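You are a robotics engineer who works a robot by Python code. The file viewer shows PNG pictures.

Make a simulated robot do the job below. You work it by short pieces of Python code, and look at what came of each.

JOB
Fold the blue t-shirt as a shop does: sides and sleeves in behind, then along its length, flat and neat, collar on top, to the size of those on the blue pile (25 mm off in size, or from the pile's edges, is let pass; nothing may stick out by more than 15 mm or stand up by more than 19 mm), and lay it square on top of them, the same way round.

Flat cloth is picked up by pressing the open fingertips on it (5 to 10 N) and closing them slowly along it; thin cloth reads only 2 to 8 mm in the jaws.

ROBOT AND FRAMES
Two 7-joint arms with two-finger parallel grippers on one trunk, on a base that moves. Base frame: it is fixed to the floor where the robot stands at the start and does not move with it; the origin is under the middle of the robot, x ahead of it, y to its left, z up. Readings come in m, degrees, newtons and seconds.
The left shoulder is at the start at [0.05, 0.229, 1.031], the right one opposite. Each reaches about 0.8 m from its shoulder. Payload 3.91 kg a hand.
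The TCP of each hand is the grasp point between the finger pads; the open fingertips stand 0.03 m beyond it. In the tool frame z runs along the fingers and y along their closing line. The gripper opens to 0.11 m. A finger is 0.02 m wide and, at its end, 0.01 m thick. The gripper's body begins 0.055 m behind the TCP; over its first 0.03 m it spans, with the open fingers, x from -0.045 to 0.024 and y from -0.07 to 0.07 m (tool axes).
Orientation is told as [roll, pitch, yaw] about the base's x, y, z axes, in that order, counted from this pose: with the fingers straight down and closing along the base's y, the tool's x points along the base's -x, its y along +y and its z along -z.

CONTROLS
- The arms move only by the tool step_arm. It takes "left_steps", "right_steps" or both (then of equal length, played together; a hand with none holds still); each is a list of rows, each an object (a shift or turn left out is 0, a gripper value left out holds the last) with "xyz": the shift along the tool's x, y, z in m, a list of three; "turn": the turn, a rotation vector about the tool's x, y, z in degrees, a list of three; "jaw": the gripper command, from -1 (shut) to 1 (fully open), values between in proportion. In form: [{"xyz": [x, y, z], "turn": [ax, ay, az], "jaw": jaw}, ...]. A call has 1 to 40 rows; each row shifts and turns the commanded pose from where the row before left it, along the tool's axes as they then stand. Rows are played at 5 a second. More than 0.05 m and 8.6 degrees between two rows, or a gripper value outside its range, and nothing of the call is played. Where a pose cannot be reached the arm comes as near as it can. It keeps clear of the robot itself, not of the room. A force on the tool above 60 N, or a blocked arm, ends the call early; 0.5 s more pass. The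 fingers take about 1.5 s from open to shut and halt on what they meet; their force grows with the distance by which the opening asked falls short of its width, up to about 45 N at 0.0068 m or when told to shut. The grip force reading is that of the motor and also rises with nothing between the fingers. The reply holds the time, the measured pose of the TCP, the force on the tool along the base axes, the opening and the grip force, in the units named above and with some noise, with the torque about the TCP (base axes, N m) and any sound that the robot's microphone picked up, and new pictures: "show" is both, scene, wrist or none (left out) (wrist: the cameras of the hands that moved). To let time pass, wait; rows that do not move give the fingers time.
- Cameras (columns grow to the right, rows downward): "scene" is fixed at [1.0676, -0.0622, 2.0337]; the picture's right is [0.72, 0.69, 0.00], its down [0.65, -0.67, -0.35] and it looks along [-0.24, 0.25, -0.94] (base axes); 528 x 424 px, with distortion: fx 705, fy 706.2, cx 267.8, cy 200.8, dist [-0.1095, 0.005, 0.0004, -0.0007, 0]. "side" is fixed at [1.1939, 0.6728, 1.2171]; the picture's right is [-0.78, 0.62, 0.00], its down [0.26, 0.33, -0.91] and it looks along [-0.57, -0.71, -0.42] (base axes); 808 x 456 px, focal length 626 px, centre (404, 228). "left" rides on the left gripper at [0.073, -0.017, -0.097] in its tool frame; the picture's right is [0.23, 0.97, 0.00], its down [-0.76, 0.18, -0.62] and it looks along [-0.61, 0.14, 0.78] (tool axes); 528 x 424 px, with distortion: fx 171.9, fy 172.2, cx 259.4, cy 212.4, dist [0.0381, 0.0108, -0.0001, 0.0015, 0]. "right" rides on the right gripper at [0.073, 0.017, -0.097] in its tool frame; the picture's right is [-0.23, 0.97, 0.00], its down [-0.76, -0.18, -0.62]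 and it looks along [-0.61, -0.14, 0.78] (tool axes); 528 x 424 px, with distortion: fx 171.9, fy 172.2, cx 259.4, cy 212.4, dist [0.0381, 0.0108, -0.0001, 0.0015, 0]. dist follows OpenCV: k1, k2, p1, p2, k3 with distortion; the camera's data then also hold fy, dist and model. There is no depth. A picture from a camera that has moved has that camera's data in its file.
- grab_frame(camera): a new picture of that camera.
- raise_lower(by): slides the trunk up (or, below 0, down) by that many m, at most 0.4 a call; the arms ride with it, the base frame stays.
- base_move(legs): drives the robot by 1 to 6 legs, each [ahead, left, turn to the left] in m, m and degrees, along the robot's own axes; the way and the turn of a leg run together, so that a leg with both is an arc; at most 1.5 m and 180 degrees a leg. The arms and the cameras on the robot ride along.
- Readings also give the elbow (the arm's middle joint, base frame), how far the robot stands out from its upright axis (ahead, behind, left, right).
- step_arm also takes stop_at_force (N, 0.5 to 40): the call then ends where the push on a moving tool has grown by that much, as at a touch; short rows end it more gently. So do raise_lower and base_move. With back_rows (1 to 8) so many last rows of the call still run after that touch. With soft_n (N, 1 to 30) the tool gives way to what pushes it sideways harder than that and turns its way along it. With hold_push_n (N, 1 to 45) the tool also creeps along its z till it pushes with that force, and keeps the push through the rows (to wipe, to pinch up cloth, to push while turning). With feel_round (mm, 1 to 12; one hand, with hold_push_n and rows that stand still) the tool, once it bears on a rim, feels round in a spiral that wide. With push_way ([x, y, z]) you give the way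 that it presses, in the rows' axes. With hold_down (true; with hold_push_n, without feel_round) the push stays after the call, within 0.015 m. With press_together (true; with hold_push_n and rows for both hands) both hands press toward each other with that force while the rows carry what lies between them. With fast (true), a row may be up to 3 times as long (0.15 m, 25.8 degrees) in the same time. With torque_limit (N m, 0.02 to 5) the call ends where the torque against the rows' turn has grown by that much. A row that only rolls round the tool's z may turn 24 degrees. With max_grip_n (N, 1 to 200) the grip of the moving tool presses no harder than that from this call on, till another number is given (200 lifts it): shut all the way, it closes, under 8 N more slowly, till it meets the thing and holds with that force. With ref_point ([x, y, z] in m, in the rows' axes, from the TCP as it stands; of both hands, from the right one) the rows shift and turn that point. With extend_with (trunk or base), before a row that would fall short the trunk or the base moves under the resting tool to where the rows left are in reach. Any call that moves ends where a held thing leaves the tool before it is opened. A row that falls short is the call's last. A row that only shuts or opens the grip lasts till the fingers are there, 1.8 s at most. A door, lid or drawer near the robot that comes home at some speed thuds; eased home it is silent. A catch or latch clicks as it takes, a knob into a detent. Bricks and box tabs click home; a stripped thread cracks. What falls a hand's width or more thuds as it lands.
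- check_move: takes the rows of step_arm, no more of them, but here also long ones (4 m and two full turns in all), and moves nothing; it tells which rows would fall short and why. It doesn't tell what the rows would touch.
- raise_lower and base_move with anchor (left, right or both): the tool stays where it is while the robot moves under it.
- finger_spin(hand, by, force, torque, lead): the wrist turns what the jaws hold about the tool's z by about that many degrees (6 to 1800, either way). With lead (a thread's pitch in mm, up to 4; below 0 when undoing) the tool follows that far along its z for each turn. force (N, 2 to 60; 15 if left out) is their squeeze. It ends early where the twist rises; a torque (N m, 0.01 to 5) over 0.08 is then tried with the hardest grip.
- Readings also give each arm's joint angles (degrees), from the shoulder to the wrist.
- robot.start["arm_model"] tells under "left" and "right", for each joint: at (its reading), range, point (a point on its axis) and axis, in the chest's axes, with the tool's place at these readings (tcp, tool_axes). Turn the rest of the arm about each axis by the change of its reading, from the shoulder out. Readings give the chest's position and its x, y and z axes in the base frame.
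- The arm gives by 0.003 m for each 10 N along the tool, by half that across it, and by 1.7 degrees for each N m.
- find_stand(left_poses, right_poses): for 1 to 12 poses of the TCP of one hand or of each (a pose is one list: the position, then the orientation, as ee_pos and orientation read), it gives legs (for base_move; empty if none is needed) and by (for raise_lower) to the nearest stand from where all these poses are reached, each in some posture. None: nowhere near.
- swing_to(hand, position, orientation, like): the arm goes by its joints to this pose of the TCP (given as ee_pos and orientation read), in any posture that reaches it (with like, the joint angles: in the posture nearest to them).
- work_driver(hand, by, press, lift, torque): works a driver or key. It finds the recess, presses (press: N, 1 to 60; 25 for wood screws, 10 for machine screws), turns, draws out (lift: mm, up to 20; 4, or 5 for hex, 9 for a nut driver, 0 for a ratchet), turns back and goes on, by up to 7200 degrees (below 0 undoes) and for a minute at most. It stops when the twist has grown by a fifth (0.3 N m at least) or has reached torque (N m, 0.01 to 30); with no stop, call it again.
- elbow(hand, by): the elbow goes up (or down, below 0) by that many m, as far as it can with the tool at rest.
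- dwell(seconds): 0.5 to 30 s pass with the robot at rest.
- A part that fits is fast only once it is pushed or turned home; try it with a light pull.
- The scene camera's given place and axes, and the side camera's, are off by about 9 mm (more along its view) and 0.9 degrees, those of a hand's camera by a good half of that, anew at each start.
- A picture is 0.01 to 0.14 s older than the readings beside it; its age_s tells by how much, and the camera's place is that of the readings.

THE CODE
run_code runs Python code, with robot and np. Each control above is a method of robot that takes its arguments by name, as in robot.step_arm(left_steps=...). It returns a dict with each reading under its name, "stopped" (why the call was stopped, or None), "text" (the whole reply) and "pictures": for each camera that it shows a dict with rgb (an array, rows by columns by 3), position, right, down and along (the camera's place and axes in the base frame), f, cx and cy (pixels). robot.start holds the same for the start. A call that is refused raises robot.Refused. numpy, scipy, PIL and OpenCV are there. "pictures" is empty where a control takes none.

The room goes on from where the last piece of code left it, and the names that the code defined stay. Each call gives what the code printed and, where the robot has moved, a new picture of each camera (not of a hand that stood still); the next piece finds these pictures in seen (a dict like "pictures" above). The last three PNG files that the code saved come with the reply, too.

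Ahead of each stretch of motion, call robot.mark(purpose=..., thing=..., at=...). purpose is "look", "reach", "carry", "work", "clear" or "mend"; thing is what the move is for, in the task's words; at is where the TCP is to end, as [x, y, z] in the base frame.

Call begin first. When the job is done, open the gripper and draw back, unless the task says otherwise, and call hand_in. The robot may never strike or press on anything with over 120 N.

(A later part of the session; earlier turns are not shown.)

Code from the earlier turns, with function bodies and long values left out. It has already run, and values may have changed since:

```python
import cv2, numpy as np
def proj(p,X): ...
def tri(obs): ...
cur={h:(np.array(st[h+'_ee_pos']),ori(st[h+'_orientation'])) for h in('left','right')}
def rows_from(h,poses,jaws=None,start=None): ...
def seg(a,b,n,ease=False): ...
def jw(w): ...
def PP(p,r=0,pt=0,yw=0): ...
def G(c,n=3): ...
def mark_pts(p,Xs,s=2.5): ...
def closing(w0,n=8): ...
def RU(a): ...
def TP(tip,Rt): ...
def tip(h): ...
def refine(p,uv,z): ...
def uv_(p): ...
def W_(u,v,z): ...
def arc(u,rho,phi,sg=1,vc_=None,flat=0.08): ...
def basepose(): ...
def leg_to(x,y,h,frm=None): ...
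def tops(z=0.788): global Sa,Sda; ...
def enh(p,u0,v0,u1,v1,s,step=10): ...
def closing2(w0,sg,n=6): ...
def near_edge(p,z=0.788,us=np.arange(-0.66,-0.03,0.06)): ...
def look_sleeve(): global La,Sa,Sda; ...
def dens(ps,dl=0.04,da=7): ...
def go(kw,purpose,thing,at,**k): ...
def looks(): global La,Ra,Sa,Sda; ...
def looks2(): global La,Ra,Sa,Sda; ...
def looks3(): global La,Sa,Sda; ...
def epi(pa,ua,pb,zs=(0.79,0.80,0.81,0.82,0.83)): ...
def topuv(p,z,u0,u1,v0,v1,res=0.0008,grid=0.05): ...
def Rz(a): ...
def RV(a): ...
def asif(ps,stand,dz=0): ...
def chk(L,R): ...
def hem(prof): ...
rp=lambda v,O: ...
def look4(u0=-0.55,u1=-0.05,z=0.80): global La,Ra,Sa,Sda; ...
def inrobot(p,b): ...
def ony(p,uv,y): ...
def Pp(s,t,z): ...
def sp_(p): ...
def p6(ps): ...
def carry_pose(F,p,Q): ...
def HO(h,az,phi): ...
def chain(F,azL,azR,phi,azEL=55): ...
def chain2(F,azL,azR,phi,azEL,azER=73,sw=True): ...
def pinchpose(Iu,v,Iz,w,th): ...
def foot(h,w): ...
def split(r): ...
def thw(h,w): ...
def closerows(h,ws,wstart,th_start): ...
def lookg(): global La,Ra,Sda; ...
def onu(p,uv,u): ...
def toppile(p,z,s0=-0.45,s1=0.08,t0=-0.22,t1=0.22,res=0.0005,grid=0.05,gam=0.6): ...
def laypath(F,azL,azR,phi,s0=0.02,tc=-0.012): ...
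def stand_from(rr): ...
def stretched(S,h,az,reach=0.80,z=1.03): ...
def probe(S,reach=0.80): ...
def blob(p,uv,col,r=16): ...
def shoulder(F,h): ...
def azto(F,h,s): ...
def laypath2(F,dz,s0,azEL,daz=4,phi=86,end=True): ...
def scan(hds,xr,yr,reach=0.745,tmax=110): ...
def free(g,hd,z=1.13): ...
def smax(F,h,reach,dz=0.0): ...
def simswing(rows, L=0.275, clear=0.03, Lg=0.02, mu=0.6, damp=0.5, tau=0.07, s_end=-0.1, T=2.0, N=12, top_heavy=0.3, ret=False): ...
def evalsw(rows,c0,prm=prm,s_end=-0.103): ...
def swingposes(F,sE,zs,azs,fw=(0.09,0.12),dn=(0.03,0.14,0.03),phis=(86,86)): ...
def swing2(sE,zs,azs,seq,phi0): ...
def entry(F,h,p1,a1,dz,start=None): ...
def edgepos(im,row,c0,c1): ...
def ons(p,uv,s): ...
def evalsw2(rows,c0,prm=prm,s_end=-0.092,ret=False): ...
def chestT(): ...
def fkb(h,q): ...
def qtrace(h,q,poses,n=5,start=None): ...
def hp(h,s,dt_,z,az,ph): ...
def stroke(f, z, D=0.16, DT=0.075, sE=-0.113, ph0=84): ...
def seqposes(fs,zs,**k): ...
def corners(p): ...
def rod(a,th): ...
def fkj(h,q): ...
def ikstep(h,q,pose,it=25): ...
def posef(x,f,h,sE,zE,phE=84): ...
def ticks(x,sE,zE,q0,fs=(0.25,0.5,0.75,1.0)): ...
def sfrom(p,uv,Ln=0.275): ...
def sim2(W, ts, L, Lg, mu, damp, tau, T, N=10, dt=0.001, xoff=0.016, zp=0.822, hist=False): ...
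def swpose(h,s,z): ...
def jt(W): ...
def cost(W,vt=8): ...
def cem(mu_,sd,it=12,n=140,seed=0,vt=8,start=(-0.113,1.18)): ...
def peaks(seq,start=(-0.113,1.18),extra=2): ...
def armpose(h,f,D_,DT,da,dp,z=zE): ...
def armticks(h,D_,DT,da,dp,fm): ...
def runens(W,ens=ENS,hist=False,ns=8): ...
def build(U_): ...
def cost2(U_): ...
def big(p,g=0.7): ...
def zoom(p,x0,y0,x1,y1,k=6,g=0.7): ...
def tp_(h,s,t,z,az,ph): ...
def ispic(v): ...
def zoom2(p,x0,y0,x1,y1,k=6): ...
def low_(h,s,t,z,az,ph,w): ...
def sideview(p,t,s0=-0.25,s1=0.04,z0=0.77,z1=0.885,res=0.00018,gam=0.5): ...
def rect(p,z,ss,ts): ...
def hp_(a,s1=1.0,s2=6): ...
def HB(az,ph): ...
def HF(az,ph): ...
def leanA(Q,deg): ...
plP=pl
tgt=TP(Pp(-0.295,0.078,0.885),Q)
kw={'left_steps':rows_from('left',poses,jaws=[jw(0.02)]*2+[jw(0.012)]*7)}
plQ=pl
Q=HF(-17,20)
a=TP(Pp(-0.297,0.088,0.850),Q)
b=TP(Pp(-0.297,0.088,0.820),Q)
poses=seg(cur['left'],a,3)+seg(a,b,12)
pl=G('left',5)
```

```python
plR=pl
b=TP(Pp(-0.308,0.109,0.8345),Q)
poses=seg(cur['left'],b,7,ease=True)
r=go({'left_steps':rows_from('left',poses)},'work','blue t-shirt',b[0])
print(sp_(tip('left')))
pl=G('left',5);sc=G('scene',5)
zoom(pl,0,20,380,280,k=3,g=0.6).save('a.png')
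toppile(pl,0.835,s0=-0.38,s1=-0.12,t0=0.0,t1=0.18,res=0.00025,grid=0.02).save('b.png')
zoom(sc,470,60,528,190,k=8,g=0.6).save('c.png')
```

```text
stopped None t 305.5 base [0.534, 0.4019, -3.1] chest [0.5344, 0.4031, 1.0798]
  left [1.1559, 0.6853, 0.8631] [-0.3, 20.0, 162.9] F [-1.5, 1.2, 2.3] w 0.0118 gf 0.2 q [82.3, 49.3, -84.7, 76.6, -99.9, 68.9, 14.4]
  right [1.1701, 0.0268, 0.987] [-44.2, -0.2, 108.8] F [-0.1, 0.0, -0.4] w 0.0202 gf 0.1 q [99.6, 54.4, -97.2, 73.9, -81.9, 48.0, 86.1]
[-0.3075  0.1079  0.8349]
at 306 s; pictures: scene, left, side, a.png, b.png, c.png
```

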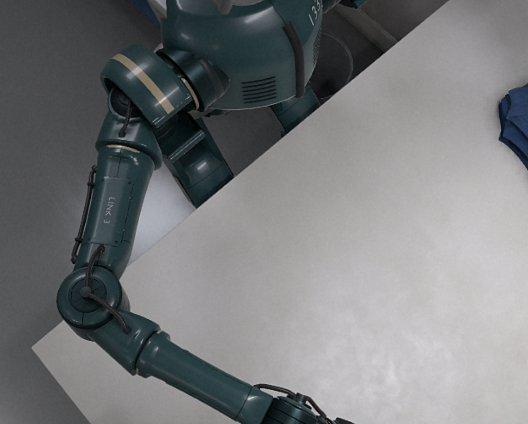

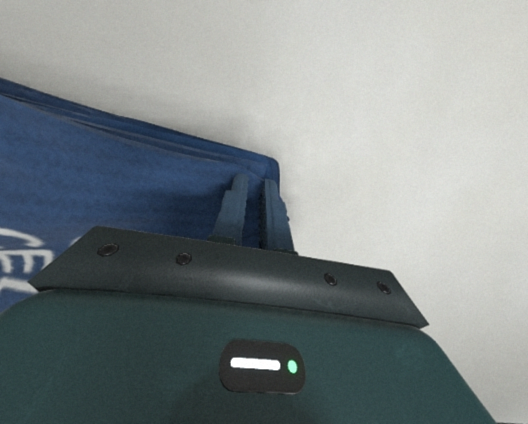

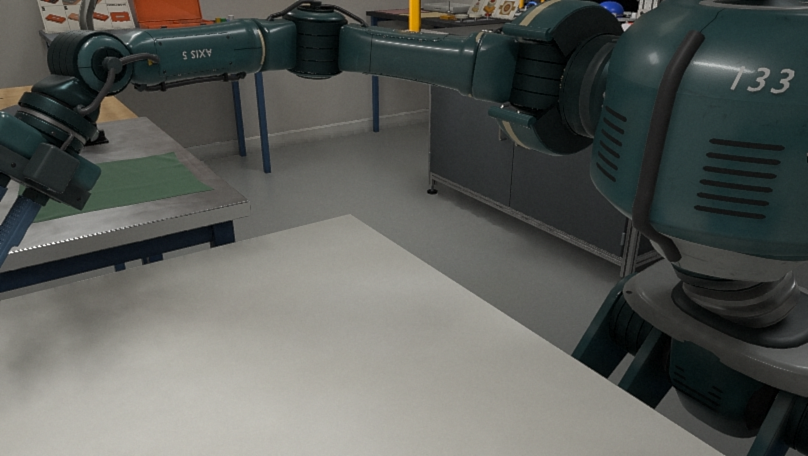

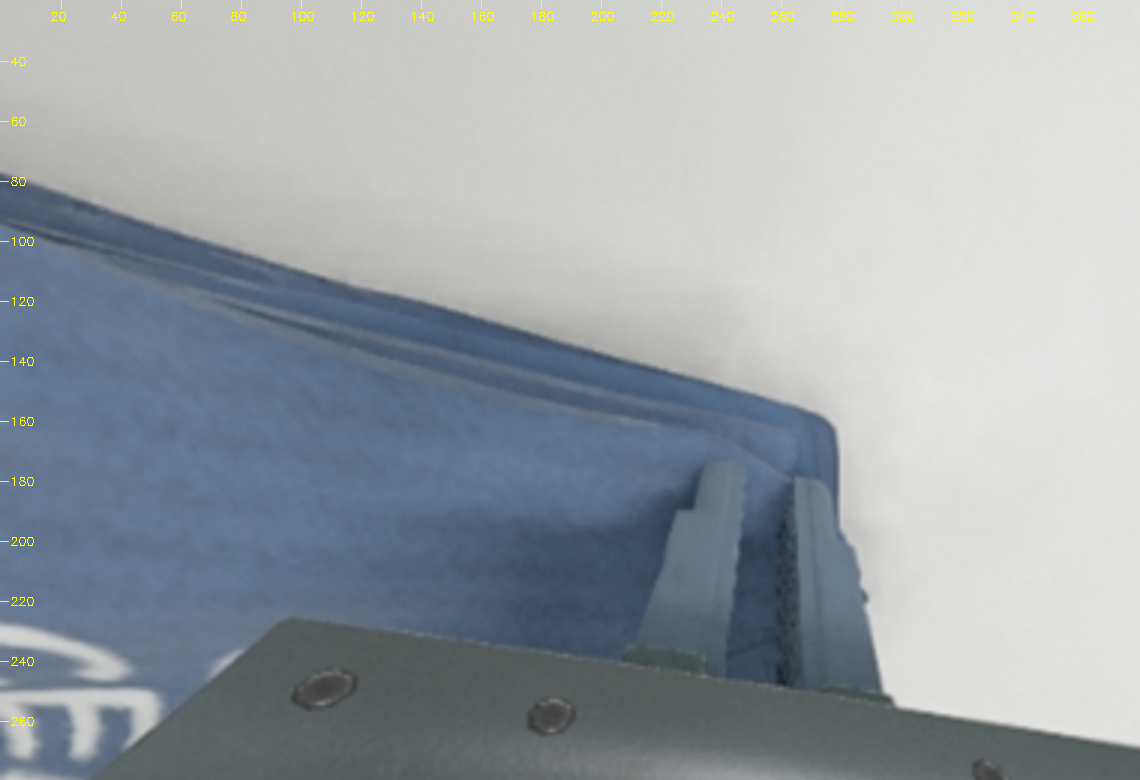

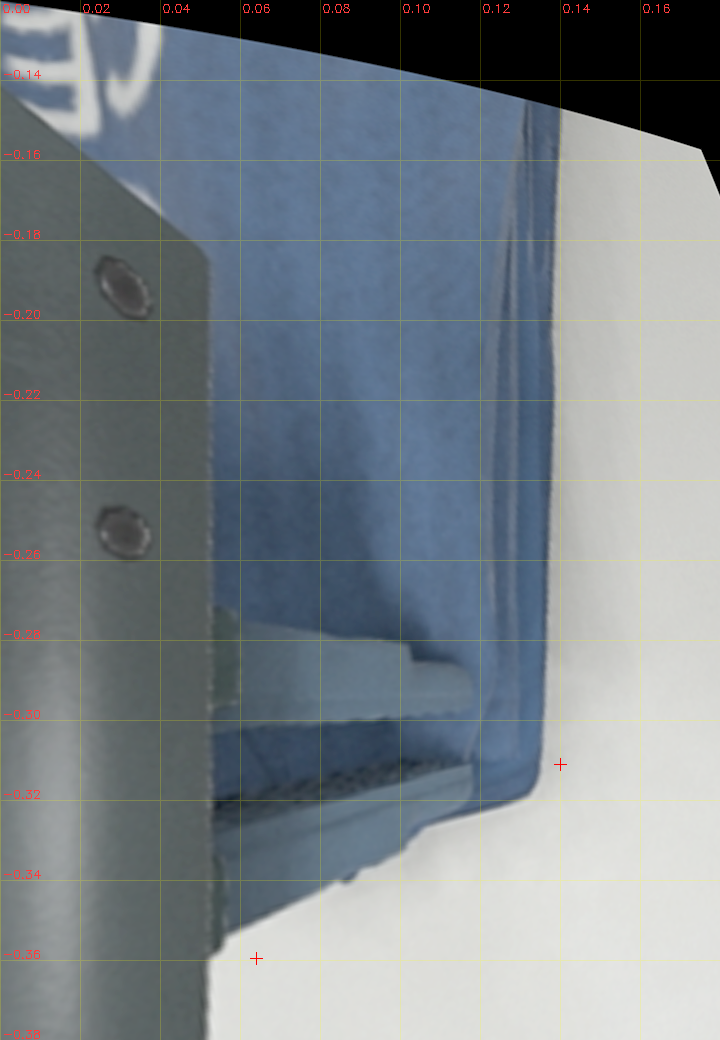

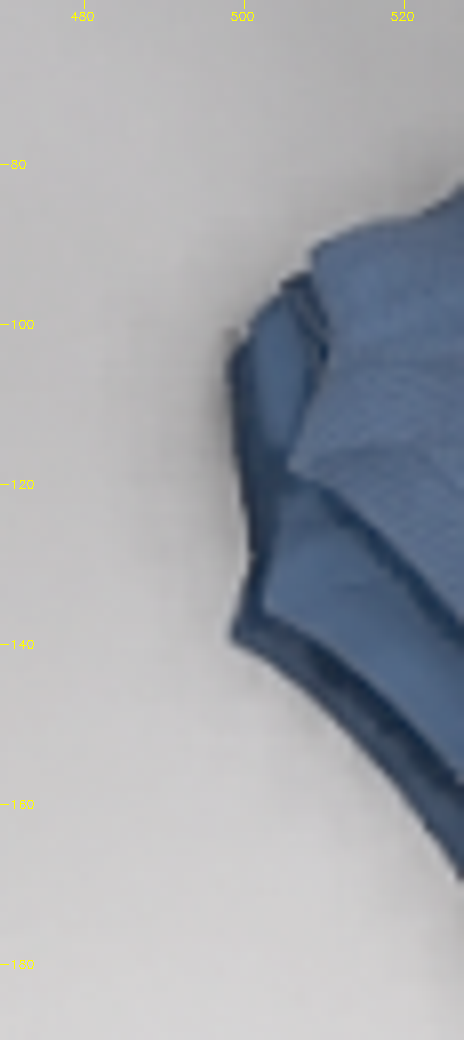

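```python
plS=pl
p0=sp_(tip('left'))
w1=TP(Pp(p0[0],p0[1],0.850),Q)
w2=TP(Pp(-0.305,0.085,0.885),Q)
w3=TP(Pp(-0.300,-0.02,0.905),Q)
w4=TP(Pp(-0.300,-0.115,0.890),Q)
poses=seg(cur['left'],w1,2)+seg(w1,w2,2)+seg(w2,w3,3)+seg(w3,w4,4)
r=go({'left_steps':rows_from('left',poses)},'reach','blue t-shirt',w4[0])
print(sp_(tip('left')))
pl=G('left',5);sc=G('scene',5)
zoom(pl,0,0,400,280,k=3,g=0.6).save('a.png')
toppile(pl,0.835).save('b.png')
zoom(sc,470,60,528,190,k=8,g=0.6).save('c.png')
```

```text
stopped None t 308.4 base [0.5341, 0.4019, -3.1] chest [0.5348, 0.4031, 1.0797]
  left [0.9449, 0.7563, 0.9177] [-0.2, 20.1, 162.9] F [0.0, 0.1, 0.2] w 0.0118 gf 0.0 q [82.6, 91.0, -79.3, 124.4, -95.1, 73.7, 20.5]
  right [1.1704, 0.0267, 0.9867] [-44.2, -0.2, 108.8] F [0.4, 0.1, -0.1] w 0.0202 gf 0.1 q [99.6, 54.4, -97.2, 73.9, -81.9, 48.0, 86.1]
[-0.301  -0.1146  0.8895]
at 308 s; pictures: scene, left, side, a.png, b.png, c.png
```

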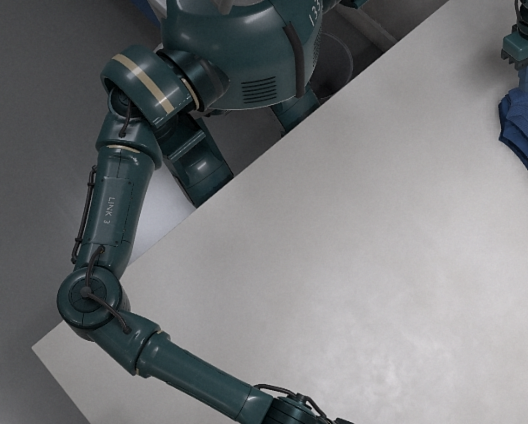

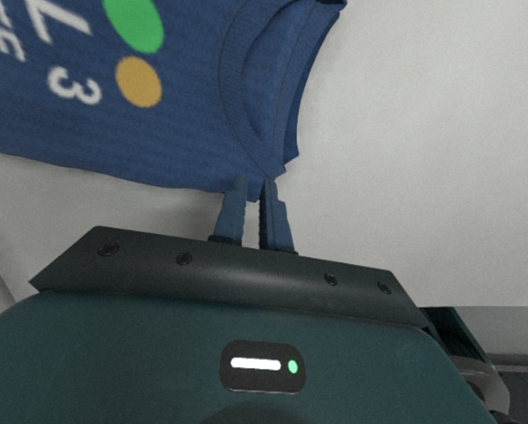

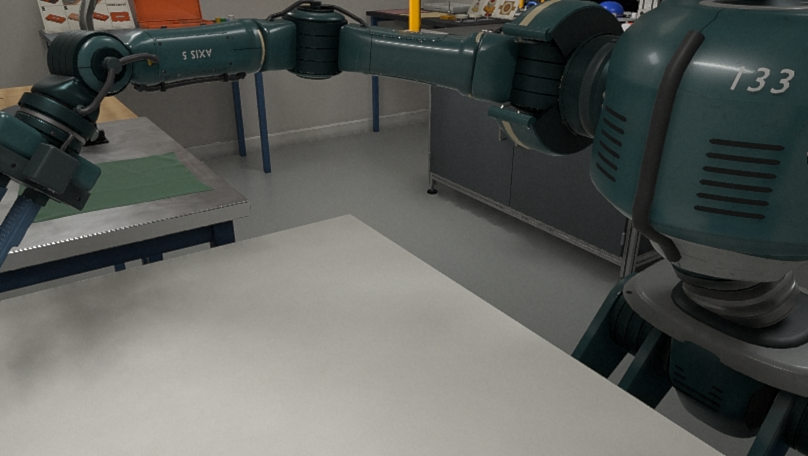

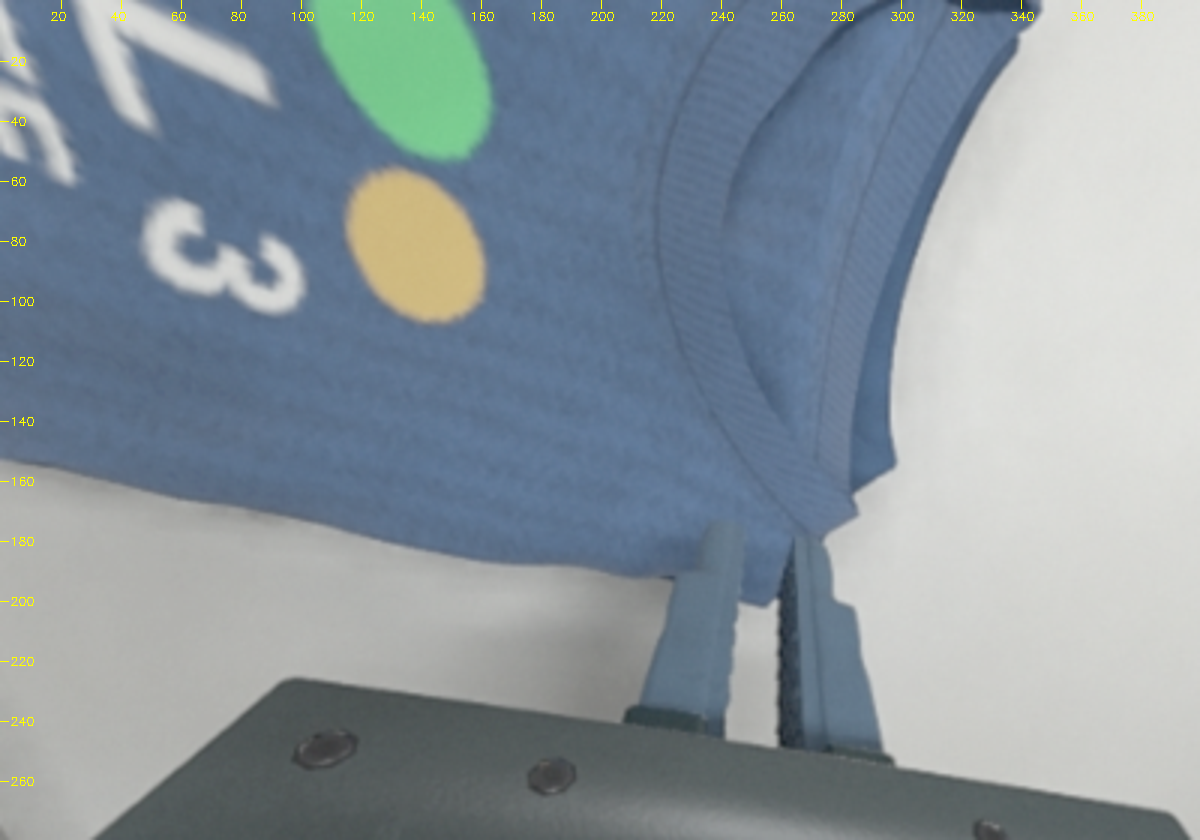

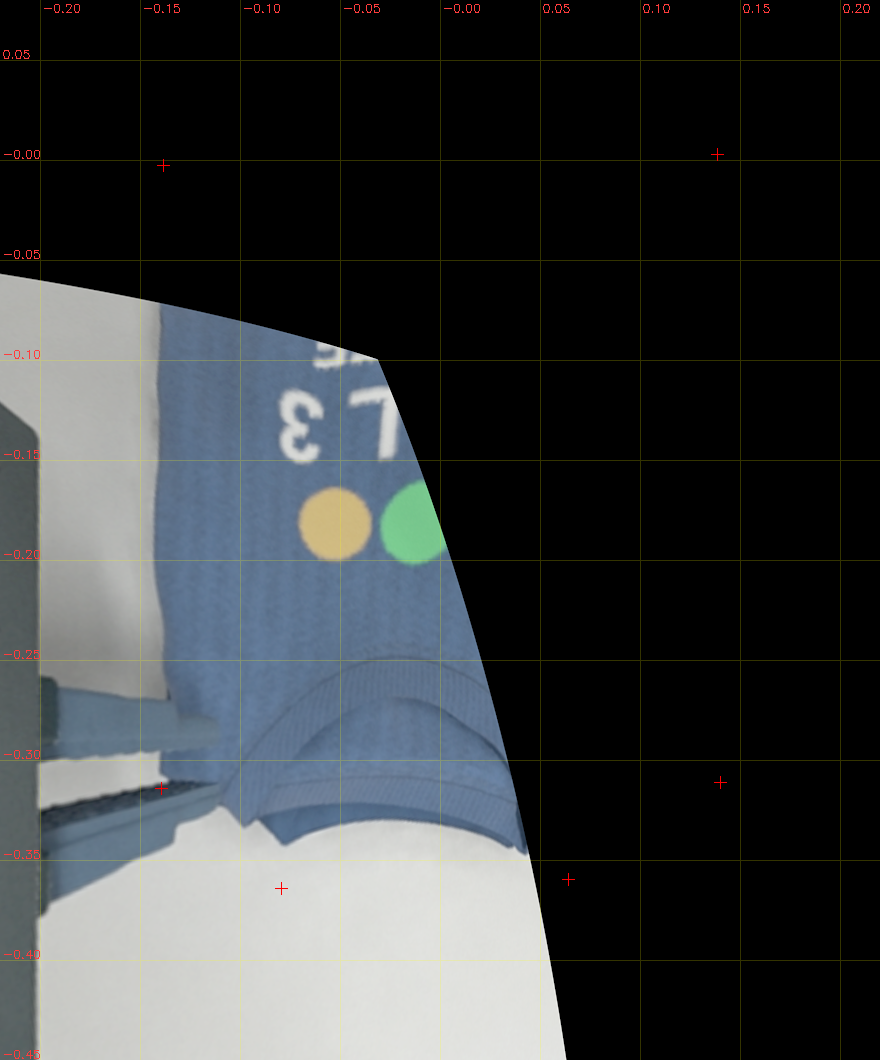

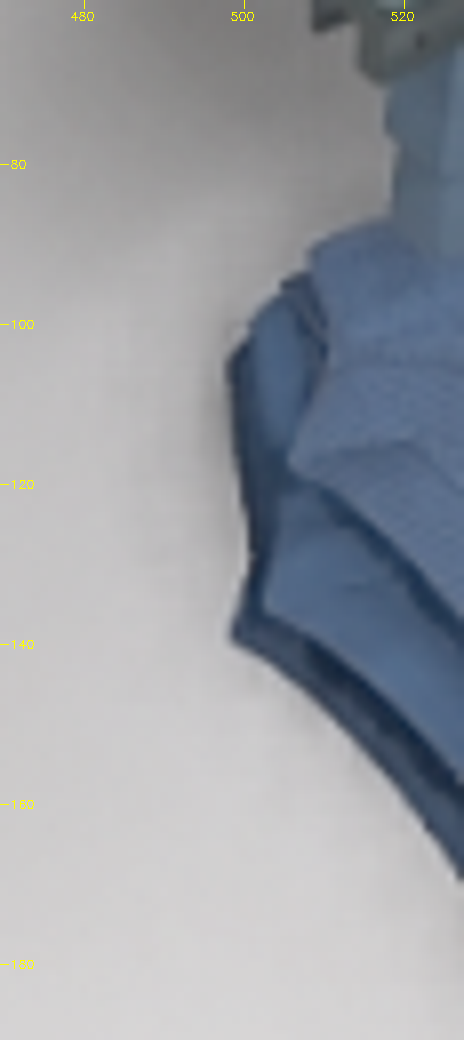

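```python
plT=pl;scT=sc
for nm,a_,b_ in [('our tip',(285,171),(505.5,118.5)),('pile tip',(298,154),(502,136.3)),('our shN',(255,201),(508,90.5))]:
    X,e=tri([(plT,a_),(scT,b_)]);print(nm,sp_(X),e)
for nm,a_,b_ in [('our tip',(285,171),(365,246)),('pile tip',(298,154),(368,236)),('our shN',(255,201),(345.5,261))]:
    X,e=tri([(plT,a_),(plP,b_)]);print(nm,sp_(X),e)
zoom(plT,190,0,370,220,k=6,g=0.55).save('a.png')
toppile(plT,0.830,s0=-0.38,s1=-0.18,t0=-0.18,t1=0.08,res=0.00022,grid=0.02).save('b.png')
```

```text
our tip [-0.337  -0.0989  0.8171] [0.0, 0.0]
pile tip [-0.3538 -0.0758  0.795 ] [0.0006, 0.0006]
our shN [-0.3065 -0.14    0.8361] [0.0013, 0.0013]
our tip [-0.3358 -0.0995  0.8236] [0.0009, 0.0009]
pile tip [-0.3525 -0.0761  0.7993] [0.0006, 0.0006]
our shN [-0.307  -0.1405  0.8332] [0.0011, 0.0011]
at 308 s; pictures: a.png, b.png
```

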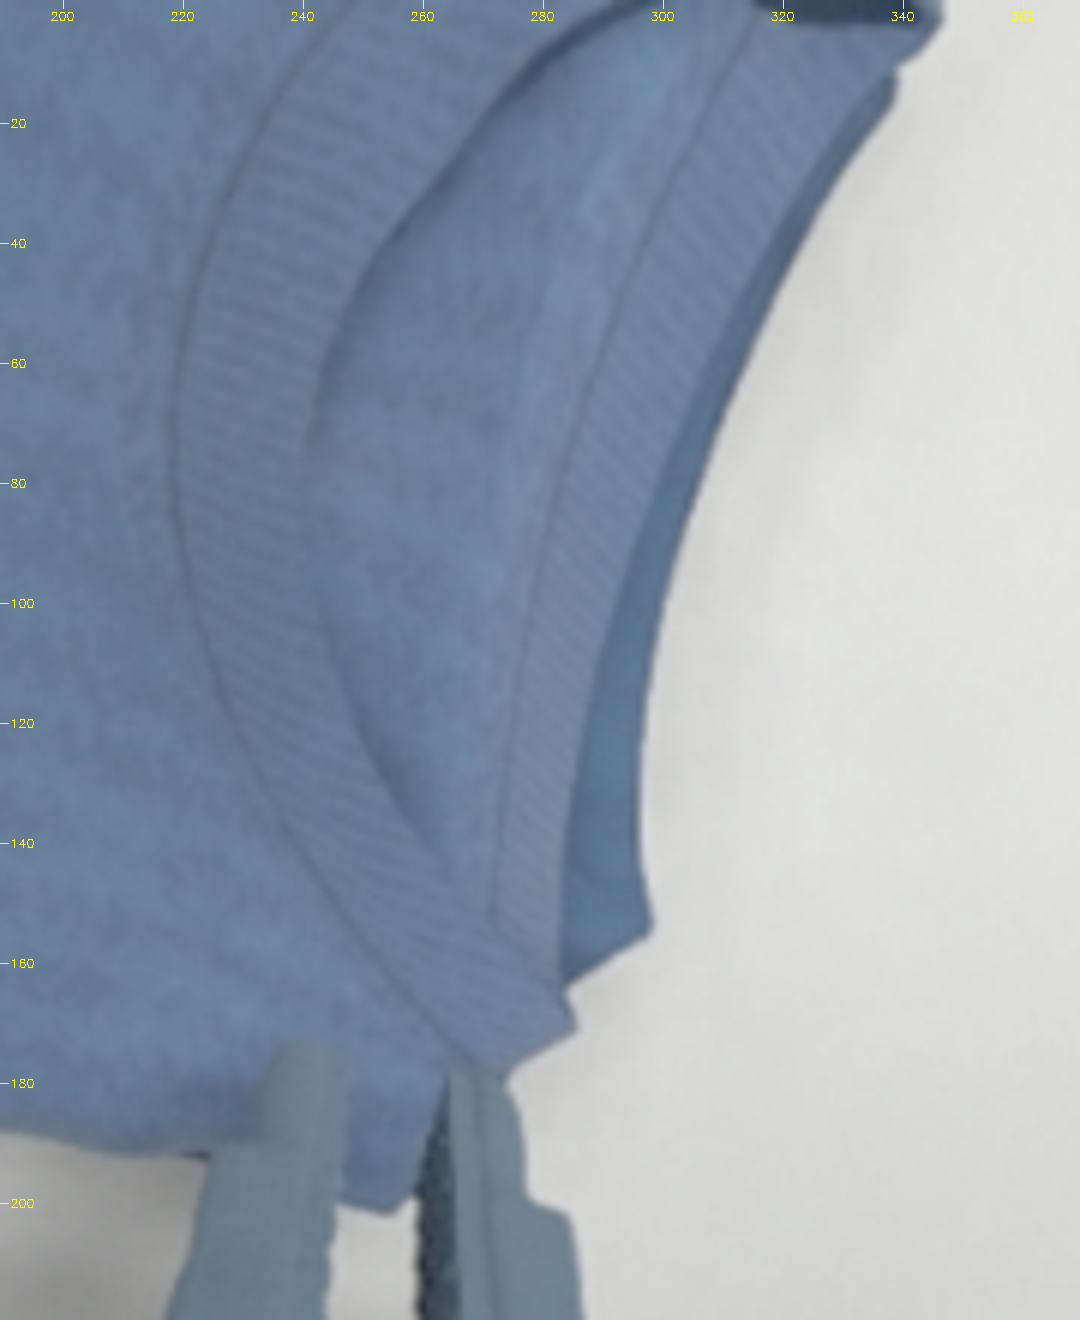

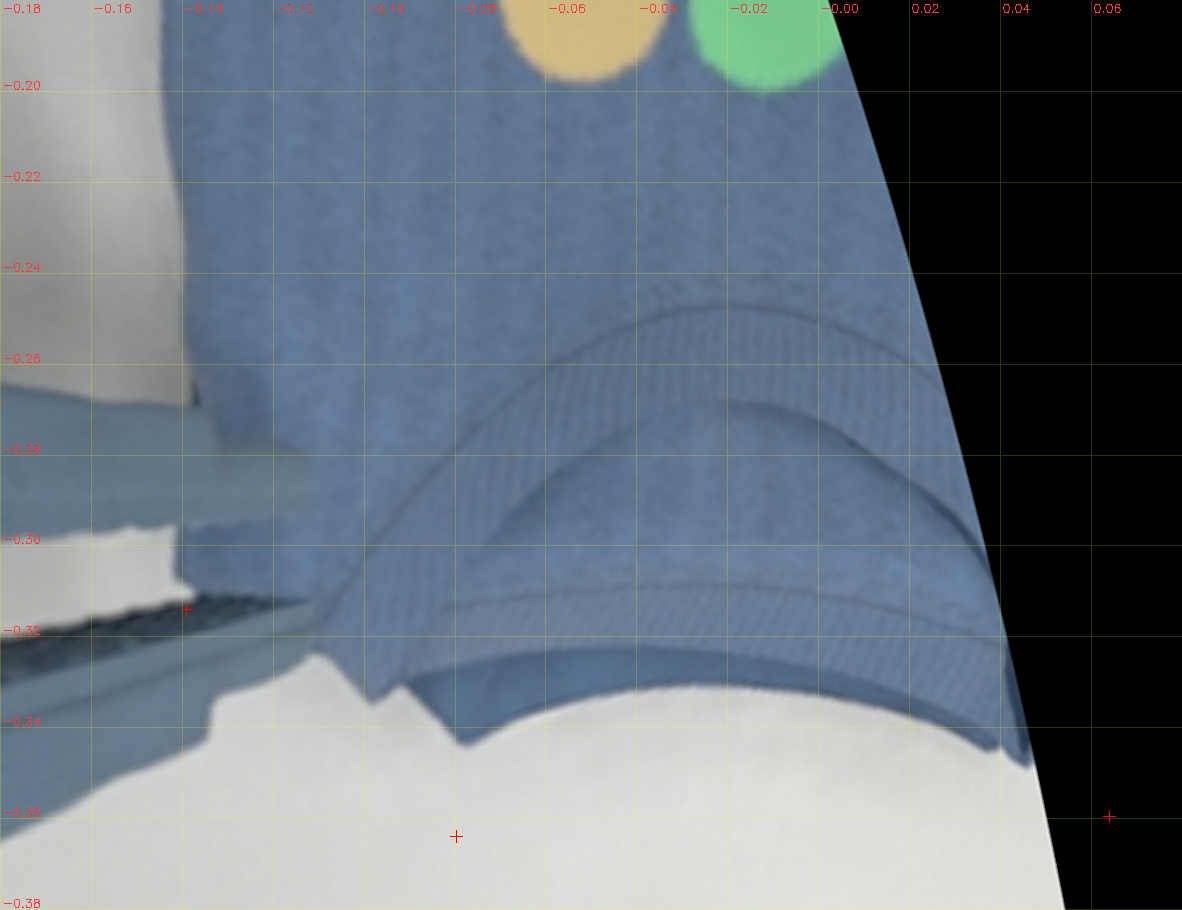

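```python
a=TP(Pp(-0.302,-0.096,0.848),Q);b=TP(Pp(-0.302,-0.096,0.818),Q)
poses=seg(cur['left'],a,3)+seg(a,b,12)
r=go({'left_steps':rows_from('left',poses)},'reach','blue t-shirt',b[0],stop_at_force=1.8)
print(sp_(tip('left')))
pl=G('left',5)
zoom(pl,120,0,380,240,k=5,g=0.6).save('a.png')
```

```text
stopped stopped in row 11 (left hand): the force on the tool changed by as much as was asked; the commanded pose now lies on the row's line, as far along as the tool got t 312.3 base [0.5341, 0.4019, -3.1] chest [0.5346, 0.403, 1.0797]
  left [0.9624, 0.7499, 0.8623] [0.2, 19.8, 163.1] F [0.1, 0.5, 1.7] w 0.0118 gf 0.2 q [76.1, 86.7, -83.4, 120.7, -101.7, 65.6, 22.4]
  right [1.1702, 0.0267, 0.9868] [-44.2, -0.2, 108.8] F [0.5, 0.3, 0.0] w 0.0202 gf 0.0 q [99.6, 54.4, -97.2, 73.9, -81.9, 48.0, 86.1]
[-0.3022 -0.0961  0.8341]
at 312 s; pictures: scene, left, side, a.png
```

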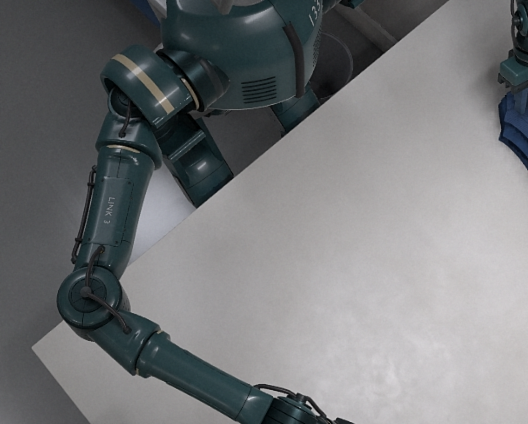

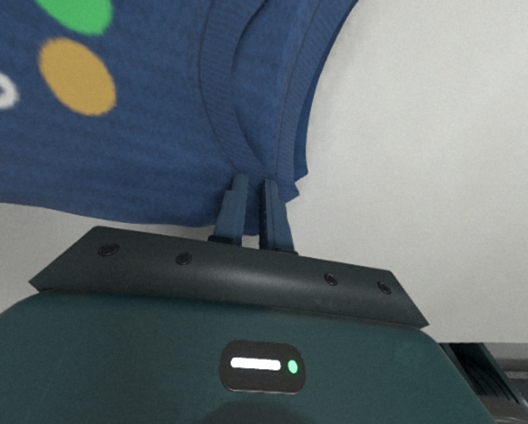

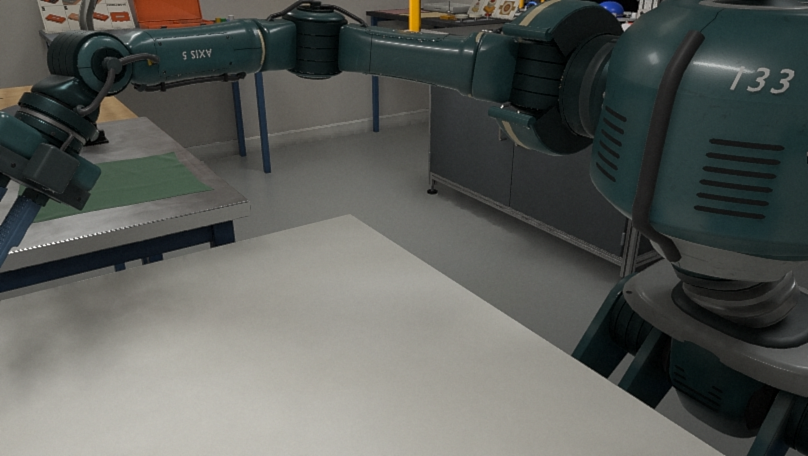

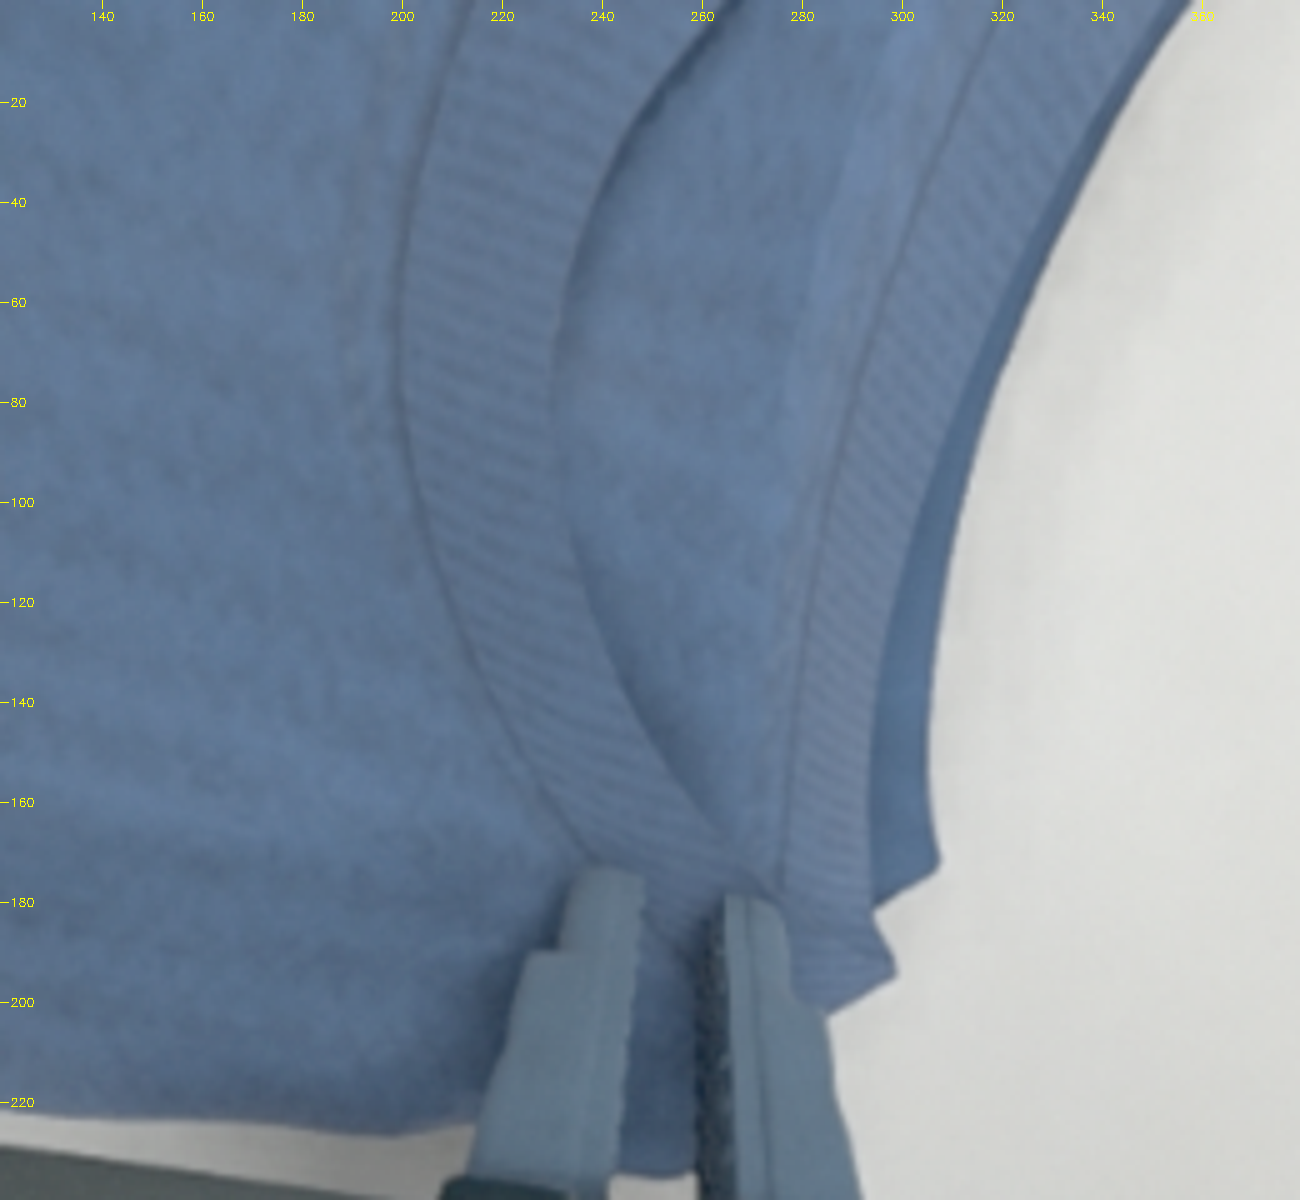

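```python
plU=pl
b=TP(Pp(-0.317,-0.089,0.8325),Q)
poses=seg(cur['left'],b,6,ease=True)
r=go({'left_steps':rows_from('left',poses)},'work','blue t-shirt',b[0])
print(sp_(tip('left')))
pl=G('left',5);sc=G('scene',5)
zoom(pl,0,0,380,260,k=3,g=0.6).save('a.png')
toppile(pl,0.830,s0=-0.38,s1=-0.18,t0=-0.18,t1=0.08,res=0.00022,grid=0.02).save('b.png')
zoom(sc,470,60,528,190,k=8,g=0.6).save('c.png')
```

```text
stopped None t 313.9 base [0.5341, 0.4019, -3.1] chest [0.5345, 0.4031, 1.0797]
  left [0.964, 0.7335, 0.8602] [-0.4, 20.1, 162.9] F [0.0, 1.3, 2.6] w 0.0118 gf 0.2 q [75.7, 84.5, -83.3, 122.1, -104.3, 66.3, 26.3]
  right [1.1702, 0.0268, 0.9869] [-44.2, -0.2, 108.8] F [0.5, 0.3, -0.1] w 0.0202 gf 0.0 q [99.6, 54.4, -97.2, 73.9, -81.9, 48.0, 86.1]
[-0.3171 -0.0897  0.832 ]
at 314 s; pictures: scene, left, side, a.png, b.png, c.png
```

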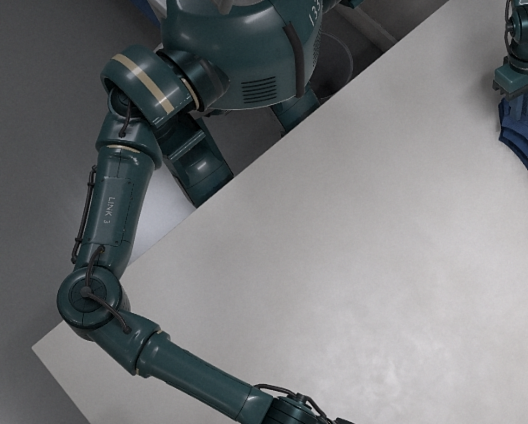

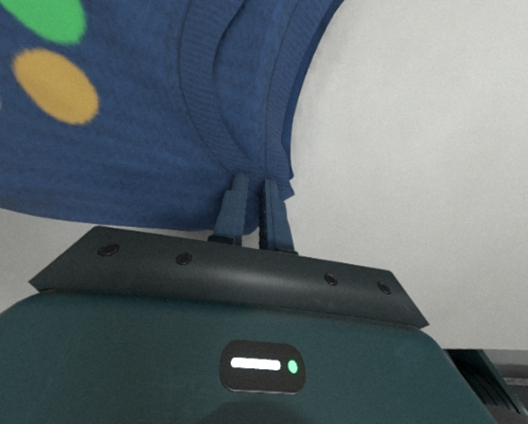

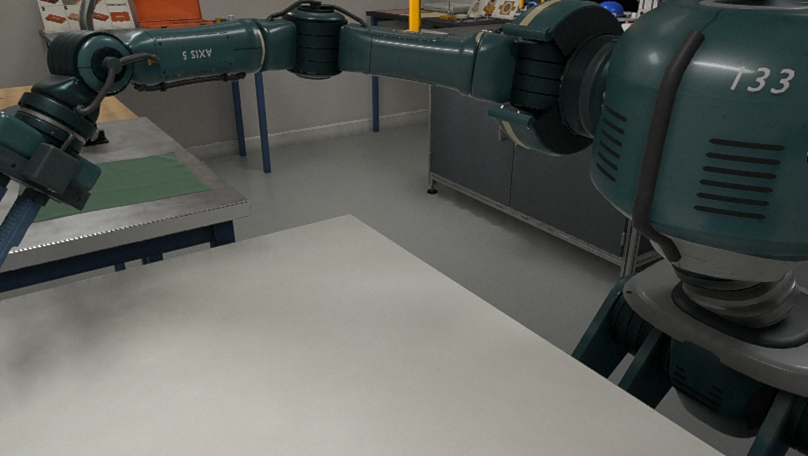

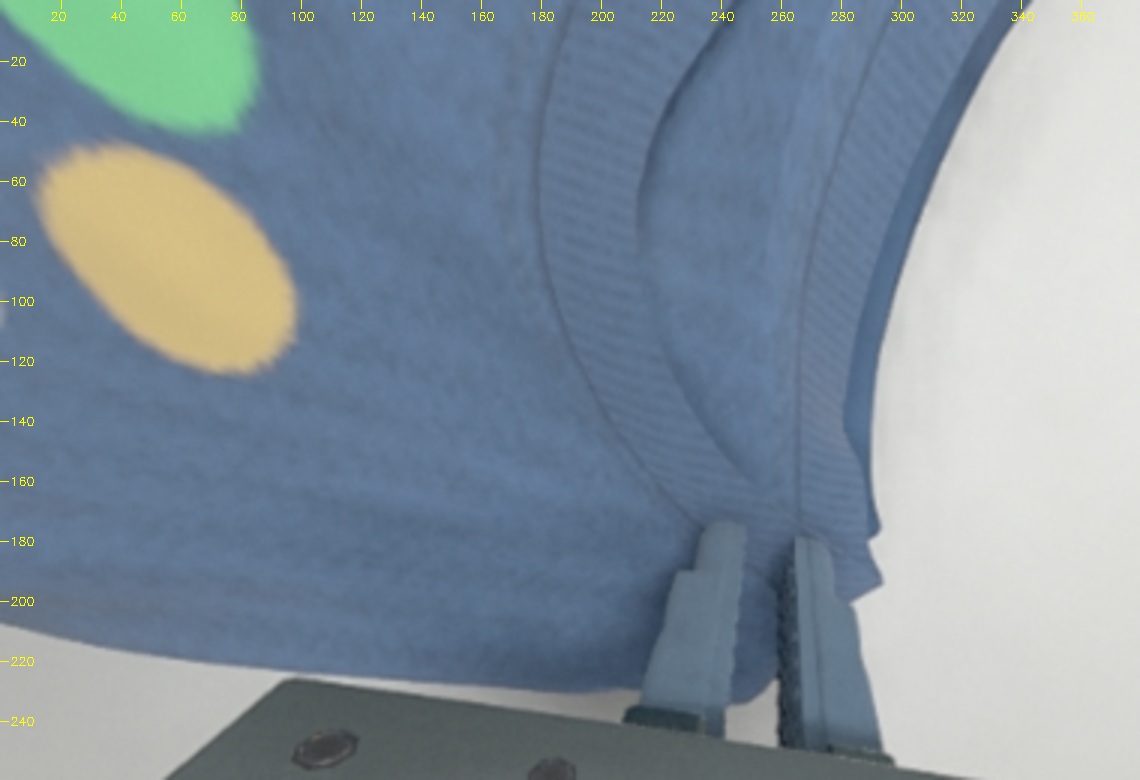

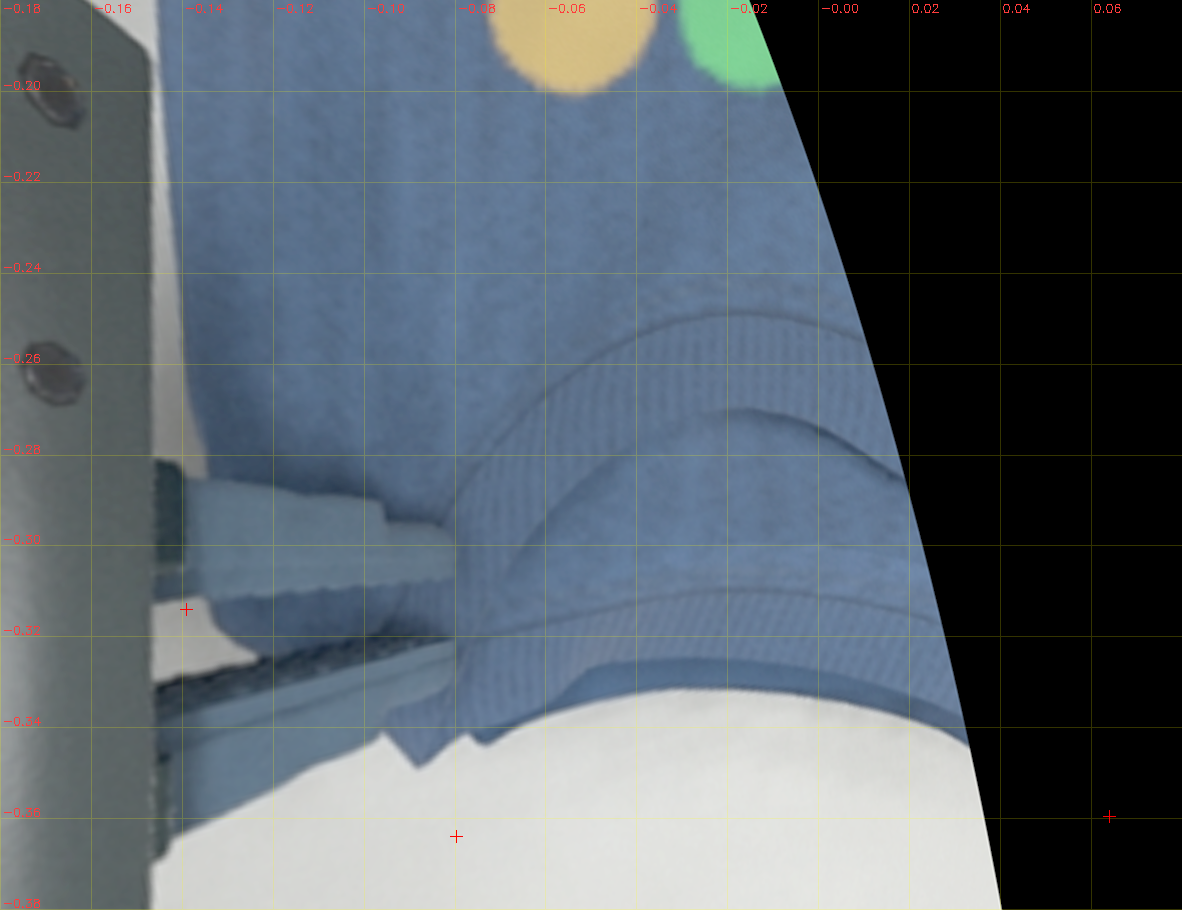

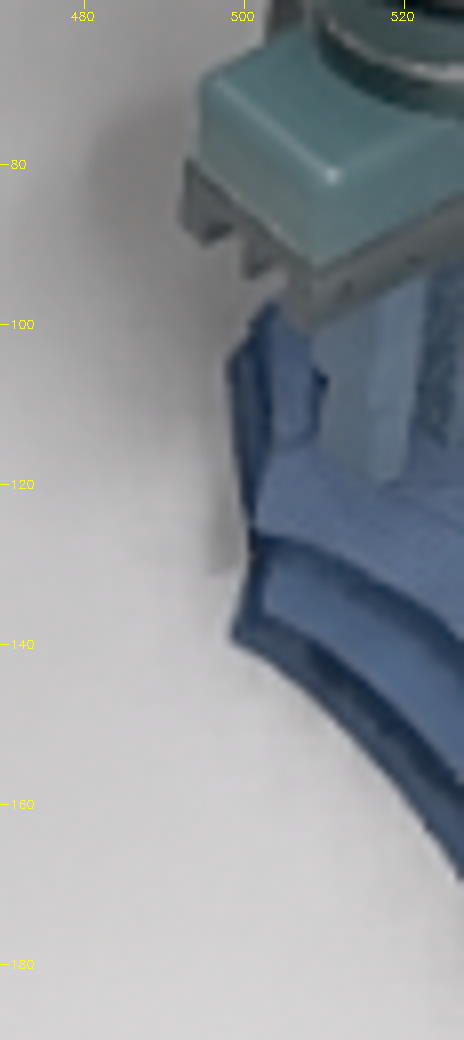

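```python
plV=pl
def campose(T,ref=None):
    ref=ref or plV; p0,R0_=cur['left']; p1,R1=T; D=R1@R0_.T
    q=dict(ref); q['position']=p1+D@(np.array(ref['position'])-p0)
    for k in('right','down','along'): q[k]=D@np.array(ref[k])
    return q
C4=np.array([Pp(0,-0.14,.845),Pp(0,0.135,.845),Pp(-0.35,0.135,.84),Pp(-0.35,-0.14,.84)])
for (s,t,z,az,ph) in [(-0.28,-0.10,0.93,10,45),(-0.28,-0.10,0.95,10,40),(-0.25,-0.08,0.96,0,40),(-0.28,-0.12,0.93,20,50),(-0.18,-0.20,0.96,-10,50),(-0.15,-0.22,0.98,-10,50),(-0.15,-0.20,0.93,-10,60)]:
    T=TP(Pp(s,t,z),HF(az,ph));c=campose(T)
    kw=dens({'left':[T]})
    print((s,t,z,az,ph),sp_(c['position']),proj(c,C4).round().astype(int).tolist(),robot.check_move(**kw)['text'][:90])
```

```text
(-0.28, -0.1, 0.93, 10, 45) [-0.2827 -0.1405  1.0705] [[9, 70], [181, -75], [372, 114], [272, 260]] every row is in reach
(-0.28, -0.1, 0.95, 10, 40) [-0.2771 -0.1294  1.0933] [[26, 74], [179, -98], [371, 110], [269, 250]] every row is in reach
(-0.25, -0.08, 0.96, 0, 40) [-0.242  -0.1085  1.1033] [[39, 147], [148, -43], [360, 113], [287, 264]] every row is in reach
(-0.28, -0.12, 0.93, 20, 50) [-0.297  -0.1691  1.0668] [[74, 52], [240, -26], [386, 139], [273, 259]] left hand would fall short: row 7 (row 7: joint 4 at its end (1 is at the shoulder); short
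(-0.18, -0.2, 0.96, -10, 50) [-0.1701 -0.251   1.0968] [[135, 136], [198, -6], [374, 80], [351, 210]] every row is in reach
(-0.15, -0.22, 0.98, -10, 50) [-0.1401 -0.271   1.1168] [[167, 140], [220, 11], [380, 86], [360, 207]] every row is in reach
(-0.15, -0.2, 0.93, -10, 60) [-0.1429 -0.2738  1.0561] [[148, 147], [215, 36], [378, 103], [381, 223]] every row is in reach
at 314 s; pictures: scene, side
```

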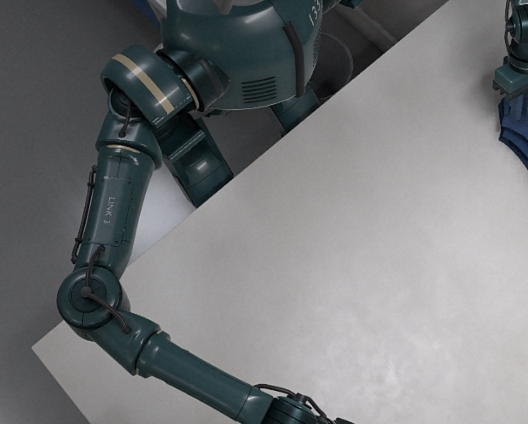

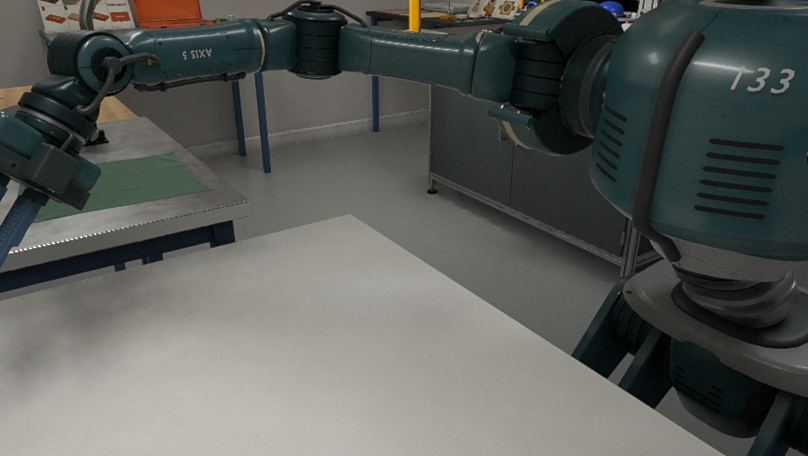

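```python
T1=TP(Pp(-0.255,-0.115,0.945),HF(-12,52));c=campose(T1)
print(sp_(c['position']),proj(c,C4).round().astype(int).tolist())
p0=sp_(tip('left'))
w1=TP(Pp(p0[0],p0[1],0.848),Q);w2=TP(Pp(p0[0]+0.003,p0[1]-0.002,0.875),HF(-16,26))
poses=seg(cur['left'],w1,2)+seg(w1,w2,2)+seg(w2,T1,6)
jaws=[None]*4+[jw(w) for w in np.linspace(0.025,0.10,6)]
r=go({'left_steps':rows_from('left',poses,jaws)},'clear','blue t-shirt',T1[0])
pl=G('left',8);sc=G('scene',5);plW=pl
zoom(pl,40,0,460,280,k=3,g=0.6).save('a.png')
toppile(pl,0.842).save('b.png')
zoom(sc,470,60,528,190,k=8,g=0.6).save('c.png')
```

```text
[-0.2438 -0.1703  1.0799] [[11, 175], [117, 6], [329, 98], [305, 248]]
stopped None t 316.4 base [0.5341, 0.4019, -3.1] chest [0.5347, 0.4031, 1.0792]
  left [0.9451, 0.8035, 0.9626] [0.9, 52.1, 169.0] F [-0.1, -0.3, 0.0] w 0.1002 gf 0.1 q [81.3, 113.1, -83.6, 131.3, -101.4, 35.5, 17.1]
  right [1.1703, 0.0266, 0.9868] [-44.2, -0.2, 108.8] F [0.3, 0.3, -0.2] w 0.0202 gf 0.1 q [99.7, 54.4, -97.2, 73.9, -81.9, 48.1, 86.1]
at 316 s; pictures: scene, left, side, a.png, b.png, c.png
```

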